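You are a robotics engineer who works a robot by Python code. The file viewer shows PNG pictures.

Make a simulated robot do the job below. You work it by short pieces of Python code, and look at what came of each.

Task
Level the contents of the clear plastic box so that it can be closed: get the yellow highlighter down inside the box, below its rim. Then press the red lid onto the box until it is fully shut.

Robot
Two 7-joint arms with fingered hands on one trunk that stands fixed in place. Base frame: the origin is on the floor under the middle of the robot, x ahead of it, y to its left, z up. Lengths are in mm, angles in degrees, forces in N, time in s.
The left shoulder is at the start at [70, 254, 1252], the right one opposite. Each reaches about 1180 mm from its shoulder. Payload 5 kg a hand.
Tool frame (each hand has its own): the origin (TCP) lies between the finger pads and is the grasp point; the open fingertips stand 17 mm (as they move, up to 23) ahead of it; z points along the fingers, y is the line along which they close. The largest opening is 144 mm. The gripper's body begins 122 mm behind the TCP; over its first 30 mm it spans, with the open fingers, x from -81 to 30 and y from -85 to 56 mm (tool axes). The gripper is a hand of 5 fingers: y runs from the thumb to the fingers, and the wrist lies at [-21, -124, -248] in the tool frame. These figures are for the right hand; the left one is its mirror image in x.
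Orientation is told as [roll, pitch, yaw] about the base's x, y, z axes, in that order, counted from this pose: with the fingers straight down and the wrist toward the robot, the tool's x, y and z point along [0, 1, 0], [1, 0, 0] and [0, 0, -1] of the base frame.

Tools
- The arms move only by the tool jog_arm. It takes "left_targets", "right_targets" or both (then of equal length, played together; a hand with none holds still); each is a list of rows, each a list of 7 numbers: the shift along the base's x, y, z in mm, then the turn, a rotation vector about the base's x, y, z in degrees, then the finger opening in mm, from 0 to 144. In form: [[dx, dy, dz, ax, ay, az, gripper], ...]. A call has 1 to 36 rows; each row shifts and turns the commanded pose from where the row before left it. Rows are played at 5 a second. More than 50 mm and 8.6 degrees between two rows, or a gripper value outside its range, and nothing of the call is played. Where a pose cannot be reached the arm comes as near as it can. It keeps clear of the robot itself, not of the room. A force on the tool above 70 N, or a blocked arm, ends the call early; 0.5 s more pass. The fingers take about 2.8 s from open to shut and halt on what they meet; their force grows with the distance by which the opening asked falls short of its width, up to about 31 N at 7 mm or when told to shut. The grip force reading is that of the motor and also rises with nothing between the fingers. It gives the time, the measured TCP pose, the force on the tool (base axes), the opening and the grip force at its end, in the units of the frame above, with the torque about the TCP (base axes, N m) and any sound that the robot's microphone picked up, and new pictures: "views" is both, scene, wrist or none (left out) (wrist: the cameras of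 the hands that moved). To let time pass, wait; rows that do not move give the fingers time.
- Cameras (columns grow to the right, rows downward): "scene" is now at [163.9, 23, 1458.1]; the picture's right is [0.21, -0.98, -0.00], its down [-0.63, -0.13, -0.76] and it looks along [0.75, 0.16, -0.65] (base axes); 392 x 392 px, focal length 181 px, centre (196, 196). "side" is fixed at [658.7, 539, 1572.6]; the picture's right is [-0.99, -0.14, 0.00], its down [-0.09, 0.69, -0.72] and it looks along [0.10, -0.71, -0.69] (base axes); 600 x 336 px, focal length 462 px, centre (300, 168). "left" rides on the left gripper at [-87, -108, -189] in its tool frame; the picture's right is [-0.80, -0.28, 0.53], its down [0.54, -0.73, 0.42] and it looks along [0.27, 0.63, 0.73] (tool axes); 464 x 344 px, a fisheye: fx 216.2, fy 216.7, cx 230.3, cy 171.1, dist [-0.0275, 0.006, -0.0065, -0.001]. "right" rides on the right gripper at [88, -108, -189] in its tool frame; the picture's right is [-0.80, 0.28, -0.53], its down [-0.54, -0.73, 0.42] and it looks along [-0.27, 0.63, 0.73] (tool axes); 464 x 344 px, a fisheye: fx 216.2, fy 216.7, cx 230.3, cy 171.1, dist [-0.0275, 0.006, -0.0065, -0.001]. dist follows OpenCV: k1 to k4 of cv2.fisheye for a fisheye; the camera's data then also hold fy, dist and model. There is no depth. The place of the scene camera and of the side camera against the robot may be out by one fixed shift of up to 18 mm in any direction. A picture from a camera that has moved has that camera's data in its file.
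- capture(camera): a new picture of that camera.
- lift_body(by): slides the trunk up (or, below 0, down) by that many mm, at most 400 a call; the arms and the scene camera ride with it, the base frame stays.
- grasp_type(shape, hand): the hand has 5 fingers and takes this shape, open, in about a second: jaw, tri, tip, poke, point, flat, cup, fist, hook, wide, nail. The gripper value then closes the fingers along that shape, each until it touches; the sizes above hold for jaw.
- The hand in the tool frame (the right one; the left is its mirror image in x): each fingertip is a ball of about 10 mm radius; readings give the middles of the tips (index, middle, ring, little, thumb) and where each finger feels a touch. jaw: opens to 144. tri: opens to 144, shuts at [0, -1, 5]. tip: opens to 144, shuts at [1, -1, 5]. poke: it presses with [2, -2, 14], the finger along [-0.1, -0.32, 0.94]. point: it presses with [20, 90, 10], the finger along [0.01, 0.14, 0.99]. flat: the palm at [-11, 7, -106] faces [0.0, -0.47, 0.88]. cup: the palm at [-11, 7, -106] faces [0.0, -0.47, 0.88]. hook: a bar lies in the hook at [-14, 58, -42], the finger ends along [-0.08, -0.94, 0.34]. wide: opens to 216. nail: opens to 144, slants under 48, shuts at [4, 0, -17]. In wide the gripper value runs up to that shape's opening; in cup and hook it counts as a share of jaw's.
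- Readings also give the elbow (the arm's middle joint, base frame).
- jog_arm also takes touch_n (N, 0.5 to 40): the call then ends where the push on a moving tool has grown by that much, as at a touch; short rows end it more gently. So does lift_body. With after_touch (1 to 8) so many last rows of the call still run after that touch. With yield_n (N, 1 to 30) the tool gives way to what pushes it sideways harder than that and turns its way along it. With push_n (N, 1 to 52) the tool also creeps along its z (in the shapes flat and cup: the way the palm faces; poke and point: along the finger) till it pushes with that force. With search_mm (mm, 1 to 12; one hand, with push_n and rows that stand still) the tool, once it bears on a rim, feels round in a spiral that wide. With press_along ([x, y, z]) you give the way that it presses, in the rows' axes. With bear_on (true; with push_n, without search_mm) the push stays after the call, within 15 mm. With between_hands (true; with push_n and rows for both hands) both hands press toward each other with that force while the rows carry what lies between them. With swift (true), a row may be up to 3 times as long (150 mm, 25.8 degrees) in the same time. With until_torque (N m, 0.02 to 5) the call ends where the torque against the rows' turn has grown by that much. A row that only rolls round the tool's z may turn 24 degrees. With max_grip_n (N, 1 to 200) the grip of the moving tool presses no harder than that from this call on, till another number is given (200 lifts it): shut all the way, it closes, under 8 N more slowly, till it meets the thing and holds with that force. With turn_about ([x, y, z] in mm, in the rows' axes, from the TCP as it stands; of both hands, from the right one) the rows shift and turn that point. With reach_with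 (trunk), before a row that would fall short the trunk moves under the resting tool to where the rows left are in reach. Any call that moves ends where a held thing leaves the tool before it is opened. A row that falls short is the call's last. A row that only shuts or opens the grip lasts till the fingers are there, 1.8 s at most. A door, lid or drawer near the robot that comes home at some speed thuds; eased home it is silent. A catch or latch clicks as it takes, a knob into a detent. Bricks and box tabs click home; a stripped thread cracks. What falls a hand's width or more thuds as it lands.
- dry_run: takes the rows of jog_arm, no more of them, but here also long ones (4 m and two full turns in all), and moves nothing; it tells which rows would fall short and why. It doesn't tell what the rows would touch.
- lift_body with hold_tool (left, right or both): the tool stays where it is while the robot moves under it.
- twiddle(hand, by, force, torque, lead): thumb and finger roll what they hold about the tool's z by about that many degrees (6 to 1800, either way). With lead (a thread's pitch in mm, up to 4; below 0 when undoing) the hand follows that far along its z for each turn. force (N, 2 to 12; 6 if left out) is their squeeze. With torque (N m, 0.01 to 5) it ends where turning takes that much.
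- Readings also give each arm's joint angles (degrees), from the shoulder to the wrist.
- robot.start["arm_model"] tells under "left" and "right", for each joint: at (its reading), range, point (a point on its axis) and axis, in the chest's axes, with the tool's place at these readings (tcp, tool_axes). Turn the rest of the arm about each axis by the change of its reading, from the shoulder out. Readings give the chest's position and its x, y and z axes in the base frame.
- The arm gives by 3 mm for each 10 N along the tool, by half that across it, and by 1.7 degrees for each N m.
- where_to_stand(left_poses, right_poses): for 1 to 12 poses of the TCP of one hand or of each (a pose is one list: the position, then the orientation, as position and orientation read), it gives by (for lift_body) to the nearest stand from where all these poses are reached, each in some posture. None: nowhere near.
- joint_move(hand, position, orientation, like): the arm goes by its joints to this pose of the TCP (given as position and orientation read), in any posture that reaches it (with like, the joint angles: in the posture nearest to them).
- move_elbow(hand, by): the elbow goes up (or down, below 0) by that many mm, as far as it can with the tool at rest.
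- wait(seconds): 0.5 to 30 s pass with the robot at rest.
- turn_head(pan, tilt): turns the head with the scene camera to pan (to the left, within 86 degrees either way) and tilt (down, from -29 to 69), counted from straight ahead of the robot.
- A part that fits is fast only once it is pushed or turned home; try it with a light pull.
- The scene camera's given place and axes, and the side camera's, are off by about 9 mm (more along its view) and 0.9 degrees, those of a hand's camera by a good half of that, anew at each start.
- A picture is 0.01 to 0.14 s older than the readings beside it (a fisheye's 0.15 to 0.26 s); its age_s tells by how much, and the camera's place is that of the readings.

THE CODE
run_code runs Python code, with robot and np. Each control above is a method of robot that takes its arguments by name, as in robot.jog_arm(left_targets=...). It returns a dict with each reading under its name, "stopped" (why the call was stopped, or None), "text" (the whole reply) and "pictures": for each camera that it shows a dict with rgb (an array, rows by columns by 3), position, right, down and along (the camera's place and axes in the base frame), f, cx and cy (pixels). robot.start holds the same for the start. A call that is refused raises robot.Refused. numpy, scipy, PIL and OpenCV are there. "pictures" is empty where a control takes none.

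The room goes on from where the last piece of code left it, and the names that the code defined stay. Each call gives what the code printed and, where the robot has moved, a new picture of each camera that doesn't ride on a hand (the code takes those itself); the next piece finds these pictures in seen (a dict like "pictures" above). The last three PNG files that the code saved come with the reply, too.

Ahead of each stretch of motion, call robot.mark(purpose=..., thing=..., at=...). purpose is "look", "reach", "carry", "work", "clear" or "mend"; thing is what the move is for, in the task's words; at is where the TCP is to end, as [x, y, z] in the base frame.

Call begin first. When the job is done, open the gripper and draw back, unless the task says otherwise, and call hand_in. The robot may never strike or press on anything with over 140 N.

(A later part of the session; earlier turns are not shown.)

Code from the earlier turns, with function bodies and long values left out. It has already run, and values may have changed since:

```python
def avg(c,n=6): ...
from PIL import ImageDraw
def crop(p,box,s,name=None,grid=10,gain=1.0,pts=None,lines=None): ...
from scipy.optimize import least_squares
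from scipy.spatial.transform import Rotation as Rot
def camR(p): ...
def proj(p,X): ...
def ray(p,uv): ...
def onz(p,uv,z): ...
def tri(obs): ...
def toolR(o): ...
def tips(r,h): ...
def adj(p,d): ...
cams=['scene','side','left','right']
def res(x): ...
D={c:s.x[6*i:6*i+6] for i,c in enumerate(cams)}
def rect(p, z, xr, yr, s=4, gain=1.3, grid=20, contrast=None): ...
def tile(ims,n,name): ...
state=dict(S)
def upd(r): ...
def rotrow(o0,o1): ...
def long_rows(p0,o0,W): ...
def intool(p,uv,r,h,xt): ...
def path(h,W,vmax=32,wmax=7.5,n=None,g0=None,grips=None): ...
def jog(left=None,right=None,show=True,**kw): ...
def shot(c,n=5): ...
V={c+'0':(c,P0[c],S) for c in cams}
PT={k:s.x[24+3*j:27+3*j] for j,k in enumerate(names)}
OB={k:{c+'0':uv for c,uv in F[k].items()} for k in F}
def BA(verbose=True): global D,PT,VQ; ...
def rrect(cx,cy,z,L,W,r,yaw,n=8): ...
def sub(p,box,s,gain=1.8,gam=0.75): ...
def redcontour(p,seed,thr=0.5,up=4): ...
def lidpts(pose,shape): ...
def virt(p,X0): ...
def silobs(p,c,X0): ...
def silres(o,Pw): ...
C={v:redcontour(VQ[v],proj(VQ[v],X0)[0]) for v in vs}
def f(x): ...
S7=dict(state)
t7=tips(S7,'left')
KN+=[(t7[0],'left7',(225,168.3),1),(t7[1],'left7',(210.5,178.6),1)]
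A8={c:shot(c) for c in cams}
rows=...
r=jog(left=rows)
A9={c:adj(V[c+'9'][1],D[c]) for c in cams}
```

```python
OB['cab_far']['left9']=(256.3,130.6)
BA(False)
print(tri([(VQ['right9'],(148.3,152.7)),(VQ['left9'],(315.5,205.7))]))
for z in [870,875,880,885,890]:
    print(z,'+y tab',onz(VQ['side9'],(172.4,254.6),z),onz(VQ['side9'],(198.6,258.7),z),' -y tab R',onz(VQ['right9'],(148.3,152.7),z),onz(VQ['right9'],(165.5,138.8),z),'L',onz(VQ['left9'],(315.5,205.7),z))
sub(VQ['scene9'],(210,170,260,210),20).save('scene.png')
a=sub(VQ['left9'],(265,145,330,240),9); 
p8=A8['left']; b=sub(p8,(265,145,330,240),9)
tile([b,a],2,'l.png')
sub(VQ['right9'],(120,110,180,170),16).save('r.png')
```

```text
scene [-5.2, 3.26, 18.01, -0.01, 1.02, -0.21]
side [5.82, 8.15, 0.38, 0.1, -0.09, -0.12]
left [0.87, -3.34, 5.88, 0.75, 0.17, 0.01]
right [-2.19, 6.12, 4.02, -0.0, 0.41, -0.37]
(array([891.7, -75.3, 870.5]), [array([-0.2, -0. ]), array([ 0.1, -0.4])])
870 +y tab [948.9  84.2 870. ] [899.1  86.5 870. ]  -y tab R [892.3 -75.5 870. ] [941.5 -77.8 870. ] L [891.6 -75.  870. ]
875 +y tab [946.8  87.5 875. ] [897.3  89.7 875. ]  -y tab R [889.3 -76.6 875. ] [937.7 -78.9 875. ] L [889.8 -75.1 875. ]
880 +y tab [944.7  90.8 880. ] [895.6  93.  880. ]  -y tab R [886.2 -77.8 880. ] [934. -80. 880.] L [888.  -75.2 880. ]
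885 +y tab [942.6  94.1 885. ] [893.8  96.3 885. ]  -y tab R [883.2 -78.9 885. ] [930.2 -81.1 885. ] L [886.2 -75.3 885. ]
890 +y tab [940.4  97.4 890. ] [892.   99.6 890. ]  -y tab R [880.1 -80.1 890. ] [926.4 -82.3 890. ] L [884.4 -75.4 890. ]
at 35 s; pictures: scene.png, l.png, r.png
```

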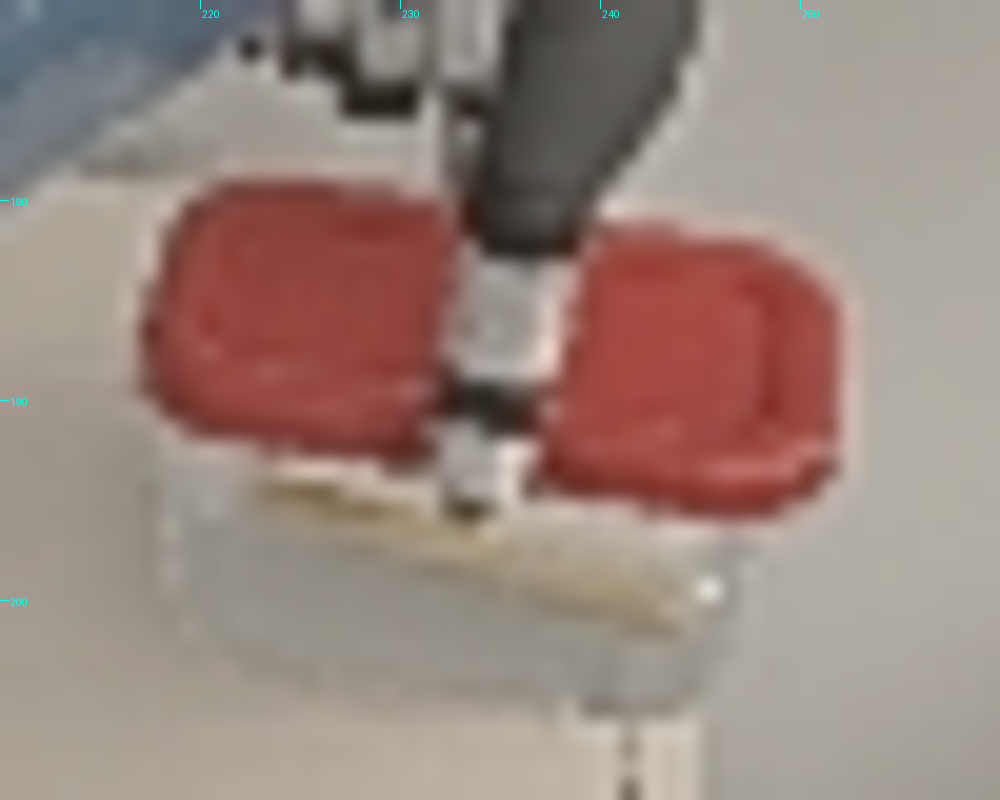

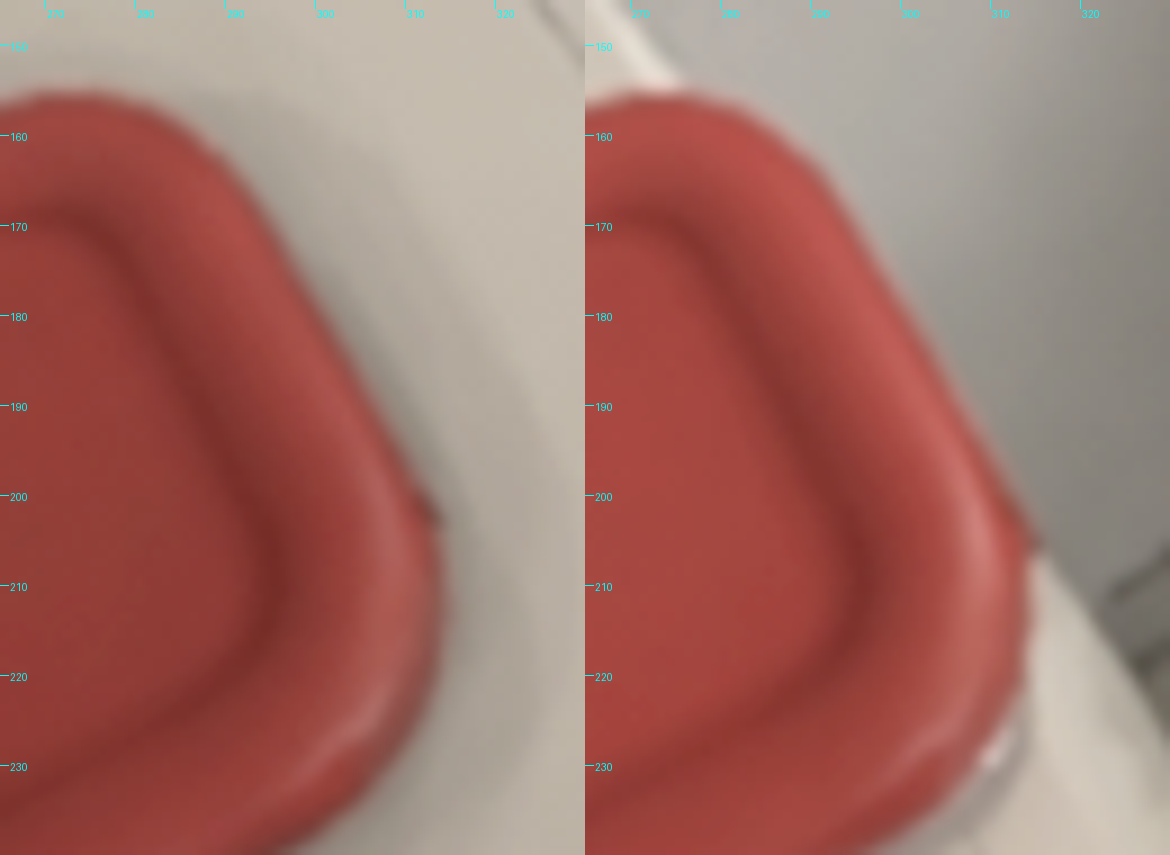

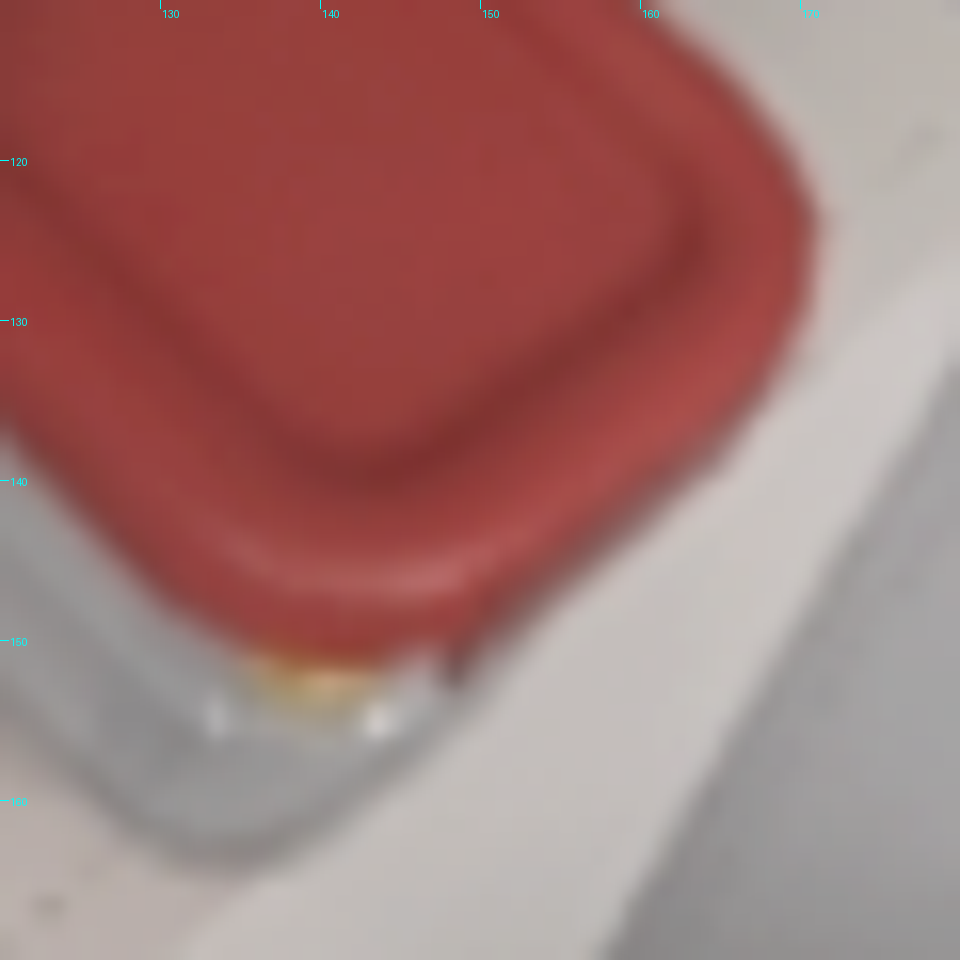

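```python
from scipy.spatial import ConvexHull
def lidpts(pose,shape):
    L,W,r,h,ins=shape
    Pn=[rrect(0,0,-ins*(1-np.cos(a)),L-2*ins*(1-np.sin(a)),W-2*ins*(1-np.sin(a)),r-ins*(1-np.sin(a)),0,10) for a in np.radians([0,30,60,90])]+[rrect(0,0,-h,L,W,r,0,10)]
    return Rot.from_euler('xyz',pose[3:6],degrees=True).apply(np.concatenate(Pn))+pose[:3]
def edgeobs(p,c,X0):
    M=virt(p,X0); d=np.array([ray(p,uv) for uv in c])@M.T
    return p,M,d[:,:2]/d[:,2:]
def edgeres(o,Pw):
    p,M,q=o; d=(Pw-p['position'])@M.T; H=ConvexHull(d[:,:2]/d[:,2:]).equations
    return (q@H[:,:2].T+H[:,2]).max(1)*p['f']
def keep(c,boxes):
    m=np.zeros(len(c),bool)
    for x0,y0,x1,y1 in boxes: m|=(c[:,0]>=x0)&(c[:,0]<=x1)&(c[:,1]>=y0)&(c[:,1]<=y1)
    return c[m]
def drop(c,boxes):
    m=np.ones(len(c),bool)
    for x0,y0,x1,y1 in boxes: m&=~((c[:,0]>=x0)&(c[:,0]<=x1)&(c[:,1]>=y0)&(c[:,1]<=y1))
    return c[m]
XA=np.array([792,82,815.]);XB=np.array([917,5,897.])
CA={'right0':drop(C['right0'],[(80,158,100,180)]),'right1':drop(C['right1'],[(113,165,146,186)]),'right6':drop(C['right6'],[(72,166,95,188)]),
 'side6':drop(C['side6'],[(229,316,266,336)]),'left0':drop(C['left0'],[(326,133,344,154)]),'scene0':C['scene0'],
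 'left7':keep(redcontour(VQ['left7'],(270,220)),[(215,160,300,213),(258,228,330,270)])}
CB={'left9':keep(redcontour(VQ['left9'],(260,210)),[(196,150,286,200),(262,218,320,258)]),
 'right9':np.r_[keep(redcontour(VQ['right9'],(140,120)),[(139,90,175,131),(115,131,133,152)]),keep(redcontour(VQ['right9'],(95,97)),[(85,83,100,90),(85,90,95,108)])],
 'side9':keep(redcontour(VQ['side9'],(190,230)),[(155,222,170,249),(200,224,225,258),(205,178,212,183)]),
 'scene9':np.r_[keep(redcontour(VQ['scene9'],(225,186)),[(214,175,230,195)]),keep(redcontour(VQ['scene9'],(245,188)),[(241,175,256,198)])]}
OA=[edgeobs(VQ[v],c[::4],XA) for v,c in CA.items()]; OBb=[edgeobs(VQ[v],c[::4],XB) for v,c in CB.items()]
def f(x):
    sh=x[12:17]; PA=lidpts(x[:6],sh); PB=lidpts(x[6:12],sh)
    return np.concatenate([edgeres(o,PA) for o in OA]+[edgeres(o,PB) for o in OBb]+[[(sh[4]-5)*2]])
sl2=least_squares(f,[792,82,823,3.5,0,0,917,5,902,0,0,-2.5,166,97,27,15,5],loss='soft_l1',f_scale=0.3,diff_step=None,x_scale=1)
x=sl2.x; print(x[:6].round(2).tolist(),x[6:12].round(2).tolist(),x[12:].round(2).tolist())
print([float(np.sqrt(np.mean(edgeres(o,lidpts(x[:6],x[12:]))**2)).round(2)) for o in OA],[float(np.sqrt(np.mean(edgeres(o,lidpts(x[6:12],x[12:]))**2)).round(2)) for o in OBb])
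def hull2(p,Pw):
    u=proj(p,Pw); h=ConvexHull(u).vertices; return u[np.r_[h,h[0]]]
ims=[]
for v,c in CB.items():
    cc=proj(VQ[v],XB)[0].astype(int); w={'left9':85,'right9':55,'side9':55,'scene9':28}[v]; Pw=lidpts(x[6:12],x[12:]); n=len(Pw)//5
    ims.append(crop(VQ[v],(cc[0]-w,cc[1]-w,cc[0]+w,cc[1]+w),660//(2*w)+1,gain=1.4,pts=c[::8],lines=[(proj(VQ[v],Pw[:n]),(0,255,255)),(proj(VQ[v],Pw[4*n:]),(255,255,0))]).resize((680,680)))
tile(ims,2,'a.png')
```

```text
[792.71, 82.52, 823.43, 3.37, 0.68, 0.12] [916.98, 5.66, 902.48, 0.55, 0.3, -2.41] [165.92, 96.32, 28.88, 16.1, 2.94]
[0.17, 0.29, 0.6, 0.21, 0.32, 0.32, 0.21] [0.2, 0.41, 0.4, 0.3]
at 35 s; pictures: a.png
```

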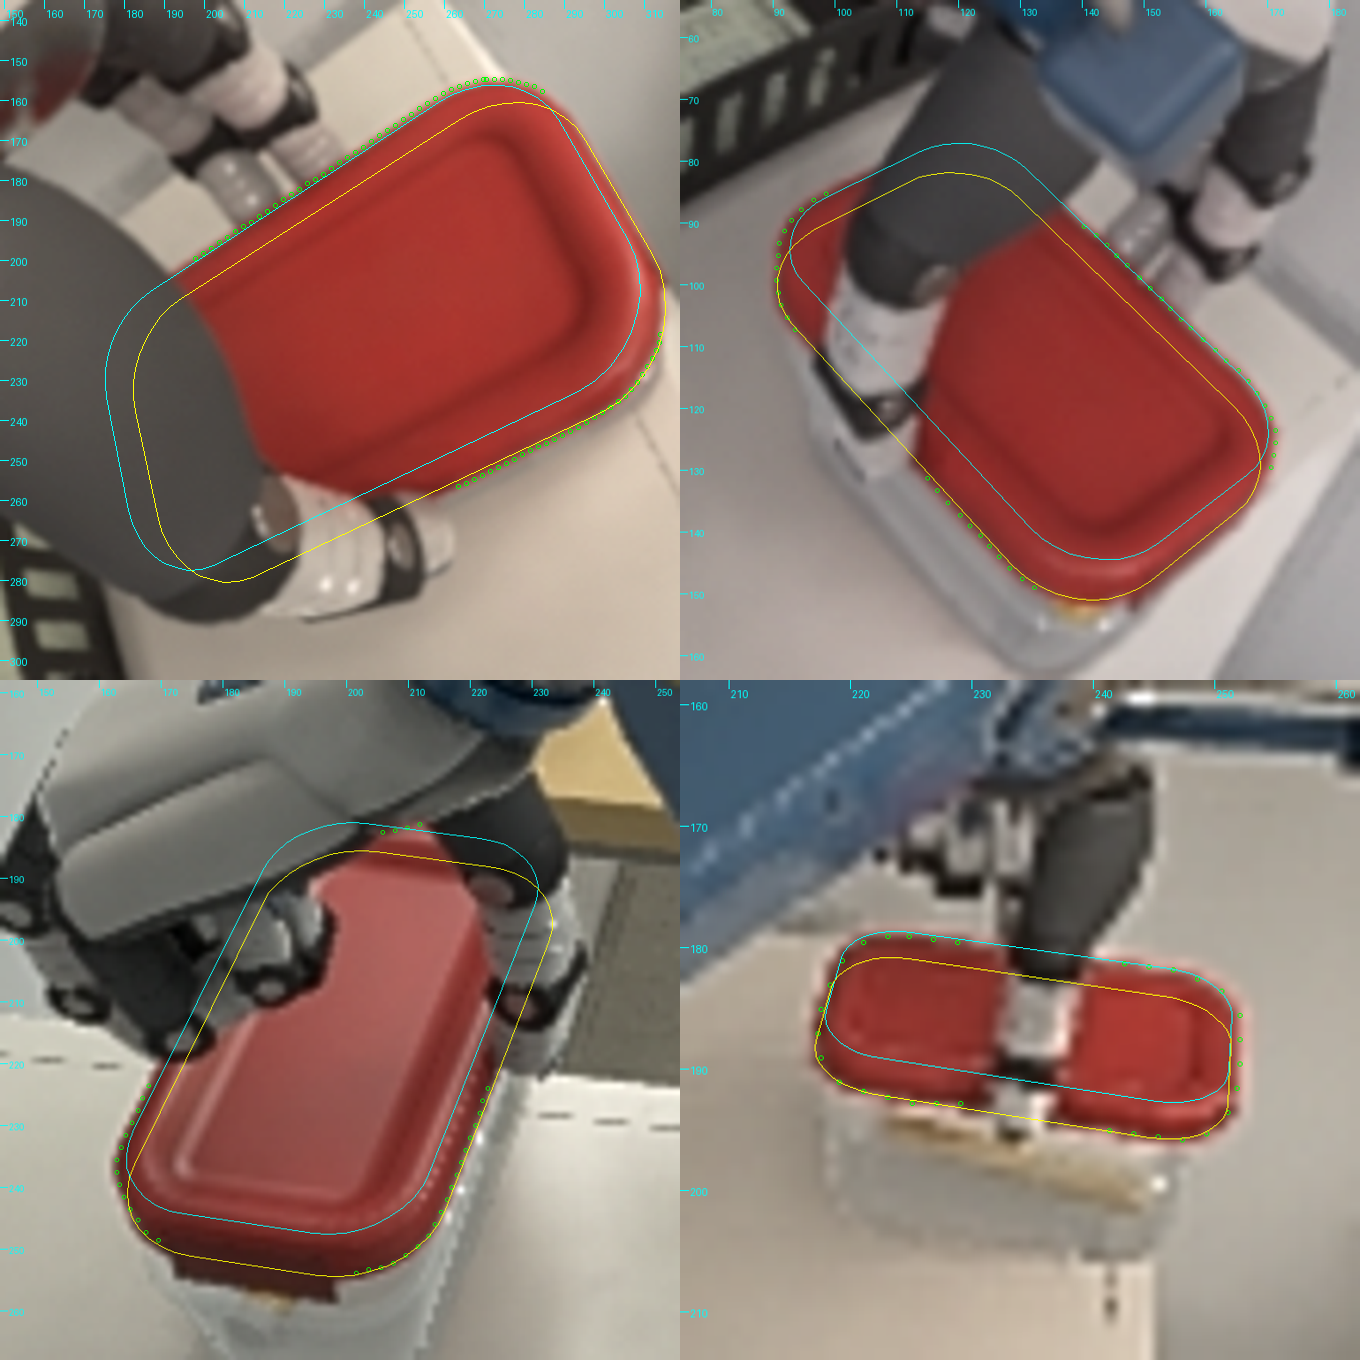

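```python
def rect2(p,z,xr,yr,s,outl,contrast=3):
    im=rect(p,z,xr,yr,s=s,contrast=contrast,grid=20); d=ImageDraw.Draw(im)
    for Pw,col in outl:
        for a in Pw: 
            X,Y=(yr[1]-a[1])*s,(xr[1]-a[0])*s; d.ellipse([X-1,Y-1,X+1,Y+1],fill=col)
    return im
def dense(Pw,step=4):
    out=[]
    for a,b in zip(Pw[:-1],Pw[1:]):
        n=max(1,int(np.linalg.norm(b-a)/step)); out+=[a+(b-a)*i/n for i in range(n)]
    return np.array(out)
rim=dense(rrect(918.5,5.7,859,160,92,26,-2.5))
bot=dense(rrect(918.5,5.7,802,140,70,18,-2.5))
tile([rect2(VQ[v],859,(860,980),(-90,100),4,[(rim,(255,0,0))]) for v in ['side6','right6','right7','left7','left6','scene6']],2,'a.png')
tile([rect2(VQ[v],802,(860,980),(-90,100),4,[(bot,(255,0,0))]) for v in ['side6','right6','right7','left7','left6','scene6']],2,'b.png')
```

```text
at 35 s; pictures: a.png, b.png
```

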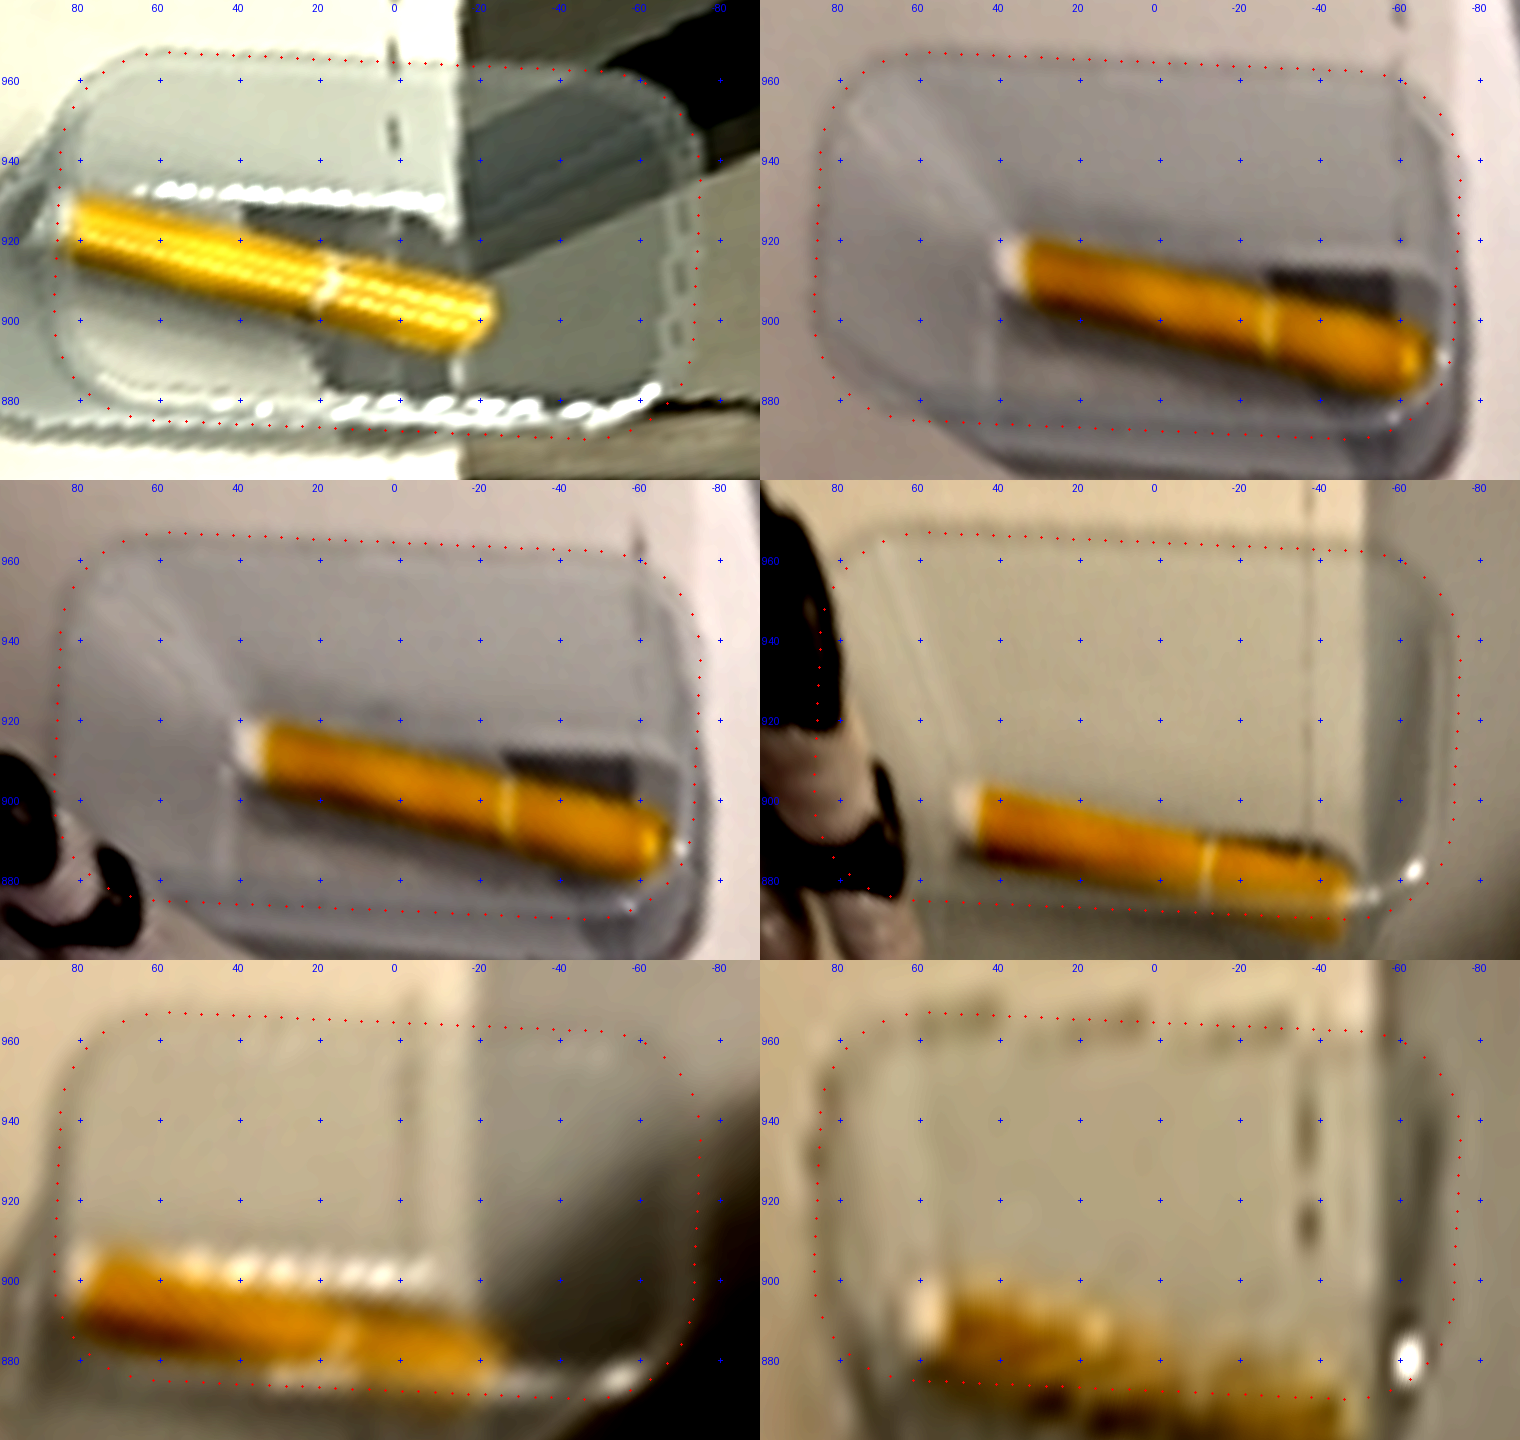

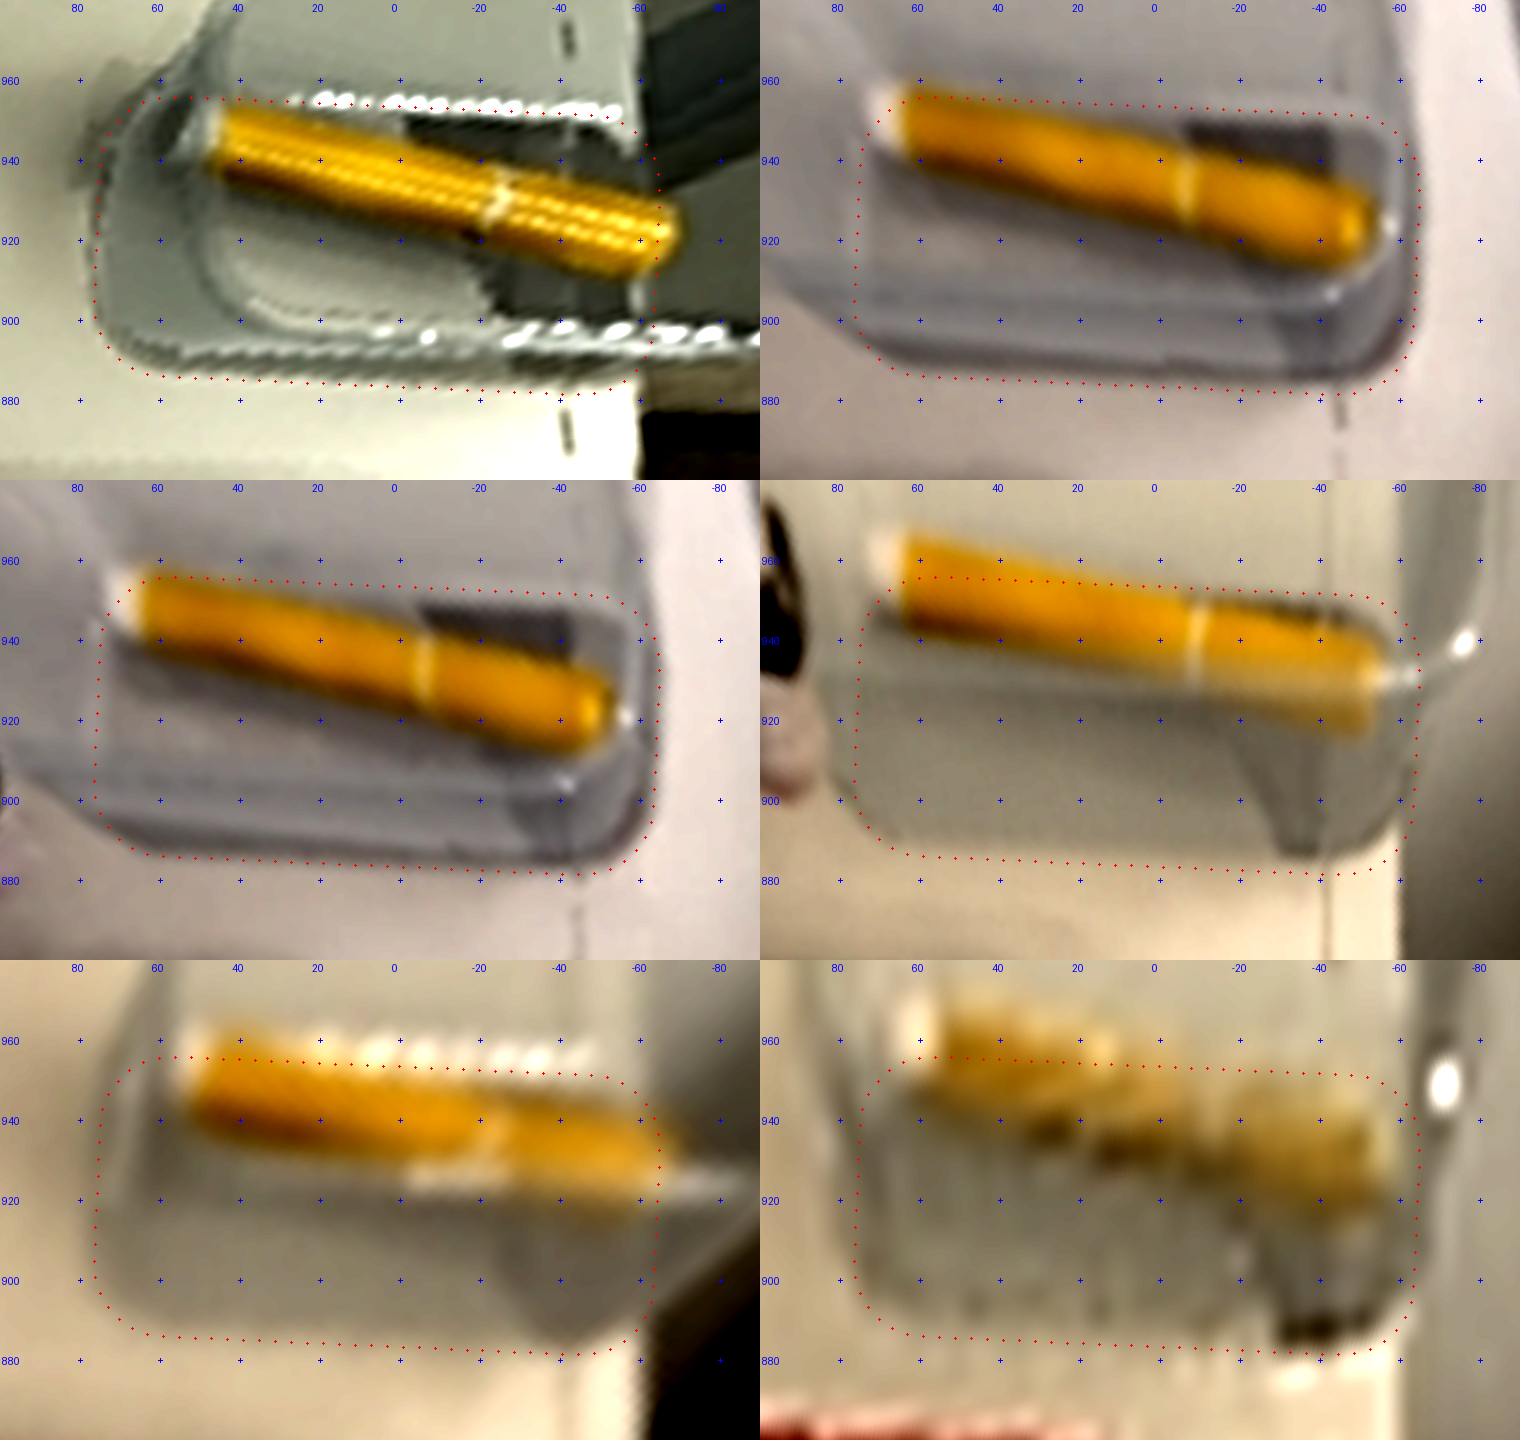

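```python
robot.mark(purpose='carry',thing='red lid',at=[919.4,6.1,866])
rows=[[1.2,0.5,-3,-0.2,0,0,80],[0.9,0.4,-4,-0.2,-0.1,0,80]]+[[0,0,-3.5,0,0,0,80]]*3+[[0,0,-2.5,0,0,0,80]]*8
r=jog(left=rows,touch_n=2)
def look(tag):
    for c in cams: V[c+tag]=(c,avg(c,6),dict(state))
    return {c:adj(V[c+tag][1],D[c]) for c in cams}
A10=look('10'); S10=dict(state)
crop(A10['left'],(170,120,360,310),6,'l.png',gain=1.4)
crop(A10['right'],(75,70,185,180),10,'r.png',gain=1.4)
crop(A10['side'],(140,165,260,290),9,'side.png',gain=1.4)
```

```text
time_s: 38.8
left_position: [920.2, 5.6, 866.8]
left_orientation: [-0.3, 0.0, -2.3]
left_wrist_force: [0.2, 1.0, 1.6]
left_moment: [-0.01, -0.05, 0.02]
left_grip_width: 90.4
left_gripper_force: 13.9
left_shape: tri
left_fingertips: [[-12.2, 55.4, 6.4], [11.9, 53.9, 5.0], [34.9, -6.6, -92.3], [51.9, -8.9, -99.8], [-0.6, -57.9, 3.8]]
left_touch: [[-12.1, 47.0, 4.7], [11.9, 48.1, 5.3], -, -, [0.0, -48.8, 3.6]]
left_joint angles: [57.3, 10.7, -51.0, 73.4, 23.7, -77.9, 41.9]
left_elbow: [472.4, 315.0, 1020.5]
right_position: [814.0, -215.5, 1020.4]
right_orientation: [0.1, -0.1, 10.0]
right_wrist_force: [-0.2, -0.1, 0.4]
right_moment: [0.0, -0.03, 0.02]
right_grip_width: 67.2
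right_gripper_force: 0.0
right_shape: tri
right_fingertips: [[12.1, 45.1, 6.7], [-11.8, 45.1, 6.6], [-34.7, -10.7, -78.6], [-51.3, -11.7, -87.3], [-0.8, -46.6, 3.9]]
right_joint angles: [56.0, 36.1, -39.0, 102.8, 44.4, -90.3, 31.2]
right_elbow: [409.2, -510.3, 1056.5]
left joints allow a turn about the tool's z of: [90.0, -80.0]
trunk travel left (down, up): [-351.0, 589.0]
chest position: [7.9, -1.1, 1254.5]
chest axes: [[1.0, 0.0, -0.0066], [0.0, 1.0, 0.0011], [0.0066, -0.0011, 1.0]]
head pan, tilt: [11.9, 39.9]
stopped in row 13 (left hand): the force on the tool changed by as much as was asked; the commanded pose now lies on the row's line, as far along as the tool got
at 39 s; pictures: scene, side, l.png, r.png, side.png
```

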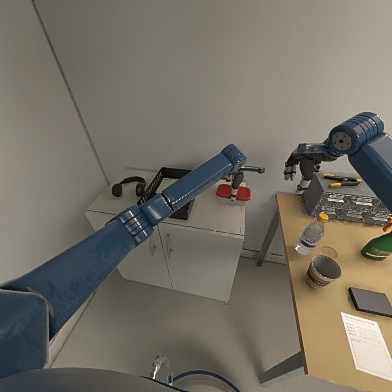

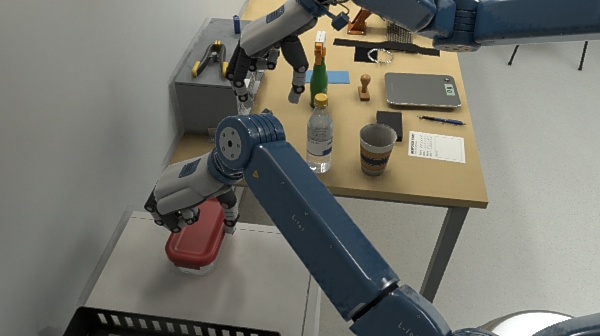

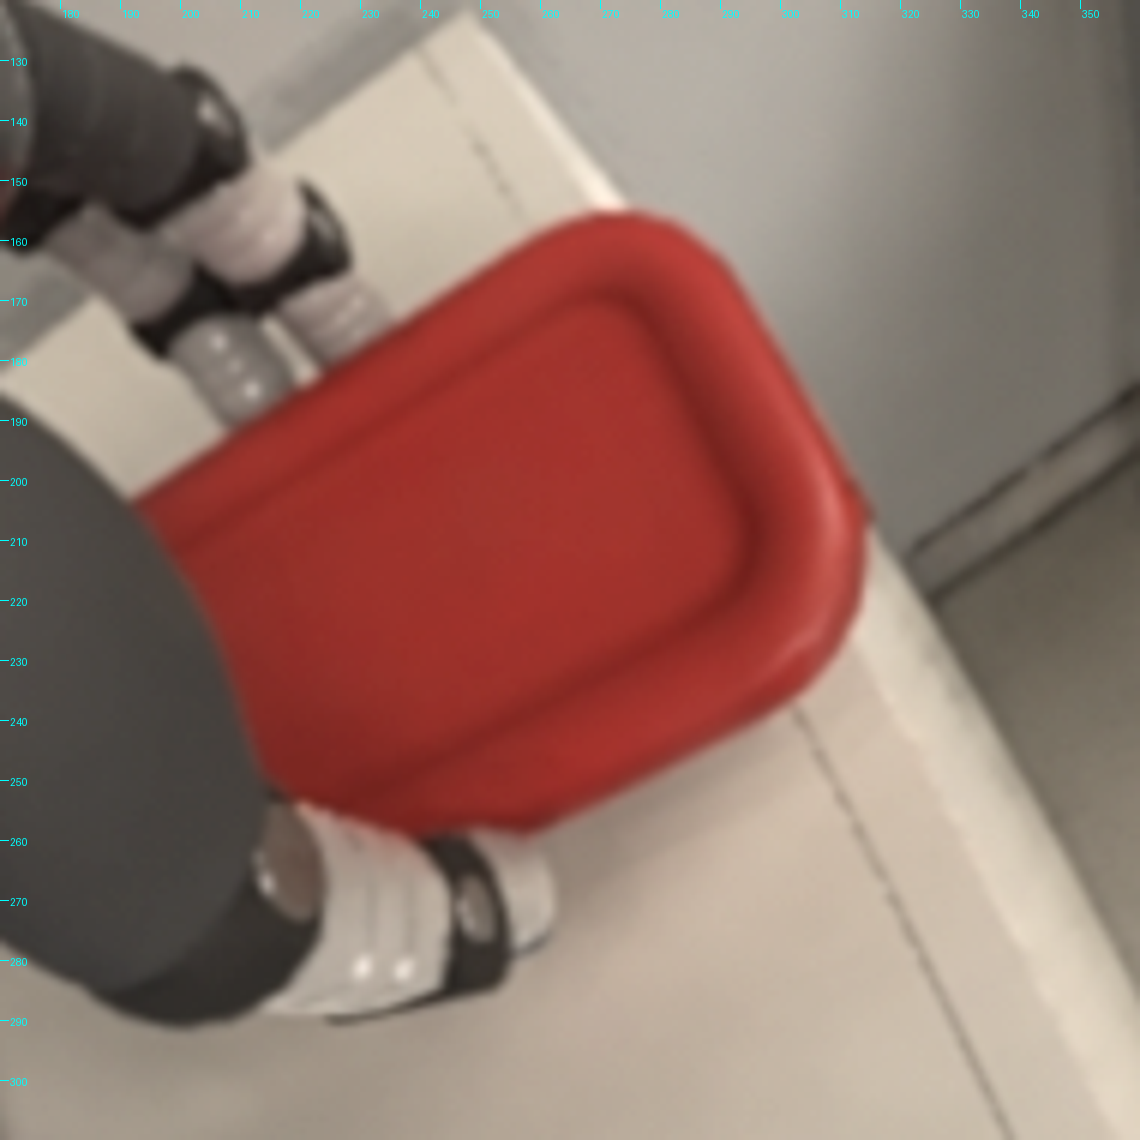

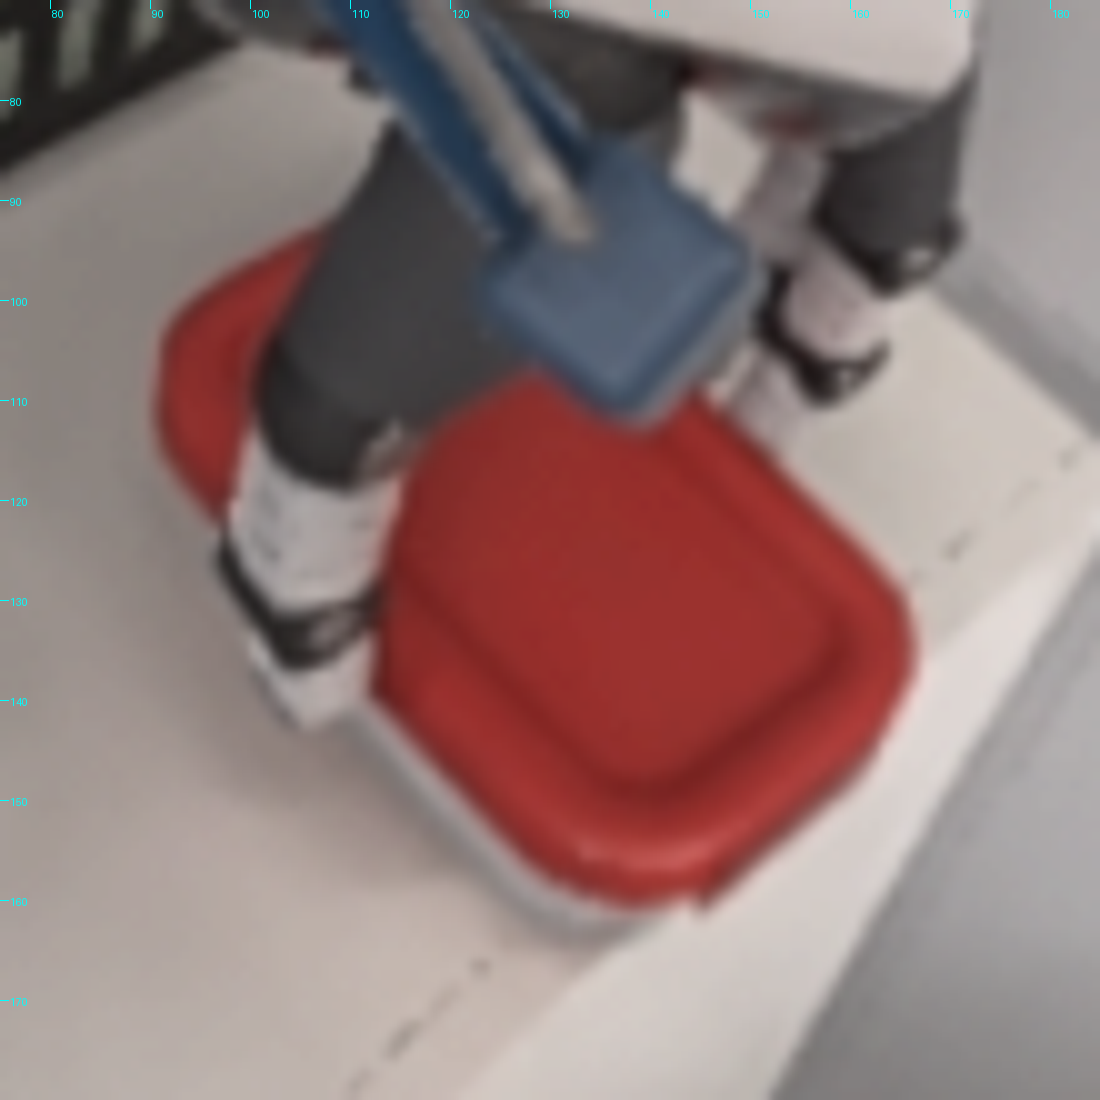

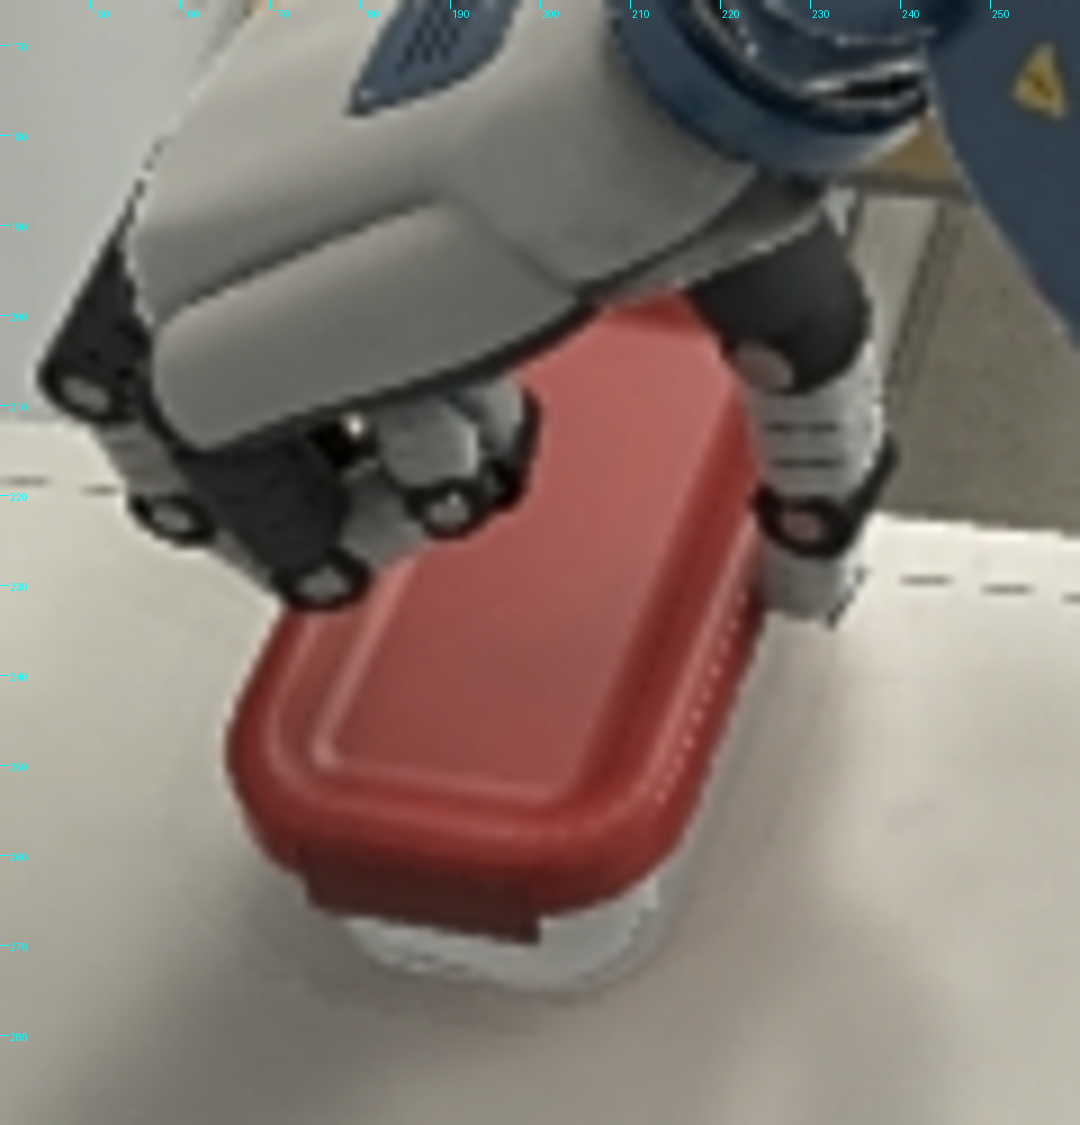

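```python
robot.mark(purpose='reach',thing='red lid',at=[919.5,6.5,881])
r=jog(left=[[0,0,0,0,0,0,106]],max_grip_n=200,show=False); print(r['stopped'],r['left_position'],r['left_grip_width'],r['left_wrist_force'])
rows=[[0,0,6,0,0,0,106],[0,0.3,12,0,0,0,106],[0,0.3,10,0,0,0,104],[0,0,4,0,0,0,92],[0,0,1,0,0,0,80],[0,0,0,0,0,0,24]]
r=jog(left=rows)
A11=look('11'); S11=dict(state)
crop(A11['left'],(170,120,360,310),6,'l.png',gain=1.4)
crop(A11['right'],(75,70,185,180),10,'r.png',gain=1.4)
crop(A11['side'],(140,165,260,290),9,'side.png',gain=1.4)
```

```text
None [920.3, 4.4, 867.4] 104.6 [-0.5, -0.4, 0.1]
time_s: 43.6
left_position: [921.0, 6.2, 899.5]
left_orientation: [-0.2, 0.0, -2.4]
left_wrist_force: [-0.3, 0.9, 0.5]
left_moment: [-0.05, -0.01, 0.0]
left_grip_width: 21.3
left_gripper_force: 0.1
left_shape: tri
left_fingertips: [[-12.1, 21.7, 5.7], [12.4, 22.5, 6.7], [34.8, -9.9, -78.2], [52.0, -11.9, -88.6], [-0.4, -21.9, 4.0]]
left_joint angles: [59.0, 10.6, -50.0, 74.5, 24.7, -80.7, 41.2]
left_elbow: [482.1, 314.8, 1033.7]
right_position: [814.1, -215.5, 1020.5]
right_orientation: [0.1, -0.1, 10.0]
right_wrist_force: [0.0, -0.1, 0.9]
right_moment: [0.01, 0.02, -0.01]
right_grip_width: 67.2
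right_gripper_force: 0.1
right_shape: tri
right_fingertips: [[12.1, 45.1, 6.7], [-11.8, 45.1, 6.6], [-34.7, -10.7, -78.6], [-51.3, -11.7, -87.3], [-0.8, -46.6, 3.9]]
right_joint angles: [56.0, 36.1, -39.0, 102.8, 44.4, -90.3, 31.2]
right_elbow: [409.2, -510.3, 1056.5]
left joints allow a turn about the tool's z of: [90.0, -80.0]
trunk travel left (down, up): [-351.0, 589.0]
chest position: [8.1, -1.1, 1254.5]
chest axes: [[1.0, 0.0, -0.0068], [0.0, 1.0, 0.0011], [0.0068, -0.0011, 1.0]]
head pan, tilt: [11.9, 39.9]
at 44 s; pictures: scene, side, l.png, r.png, side.png
```

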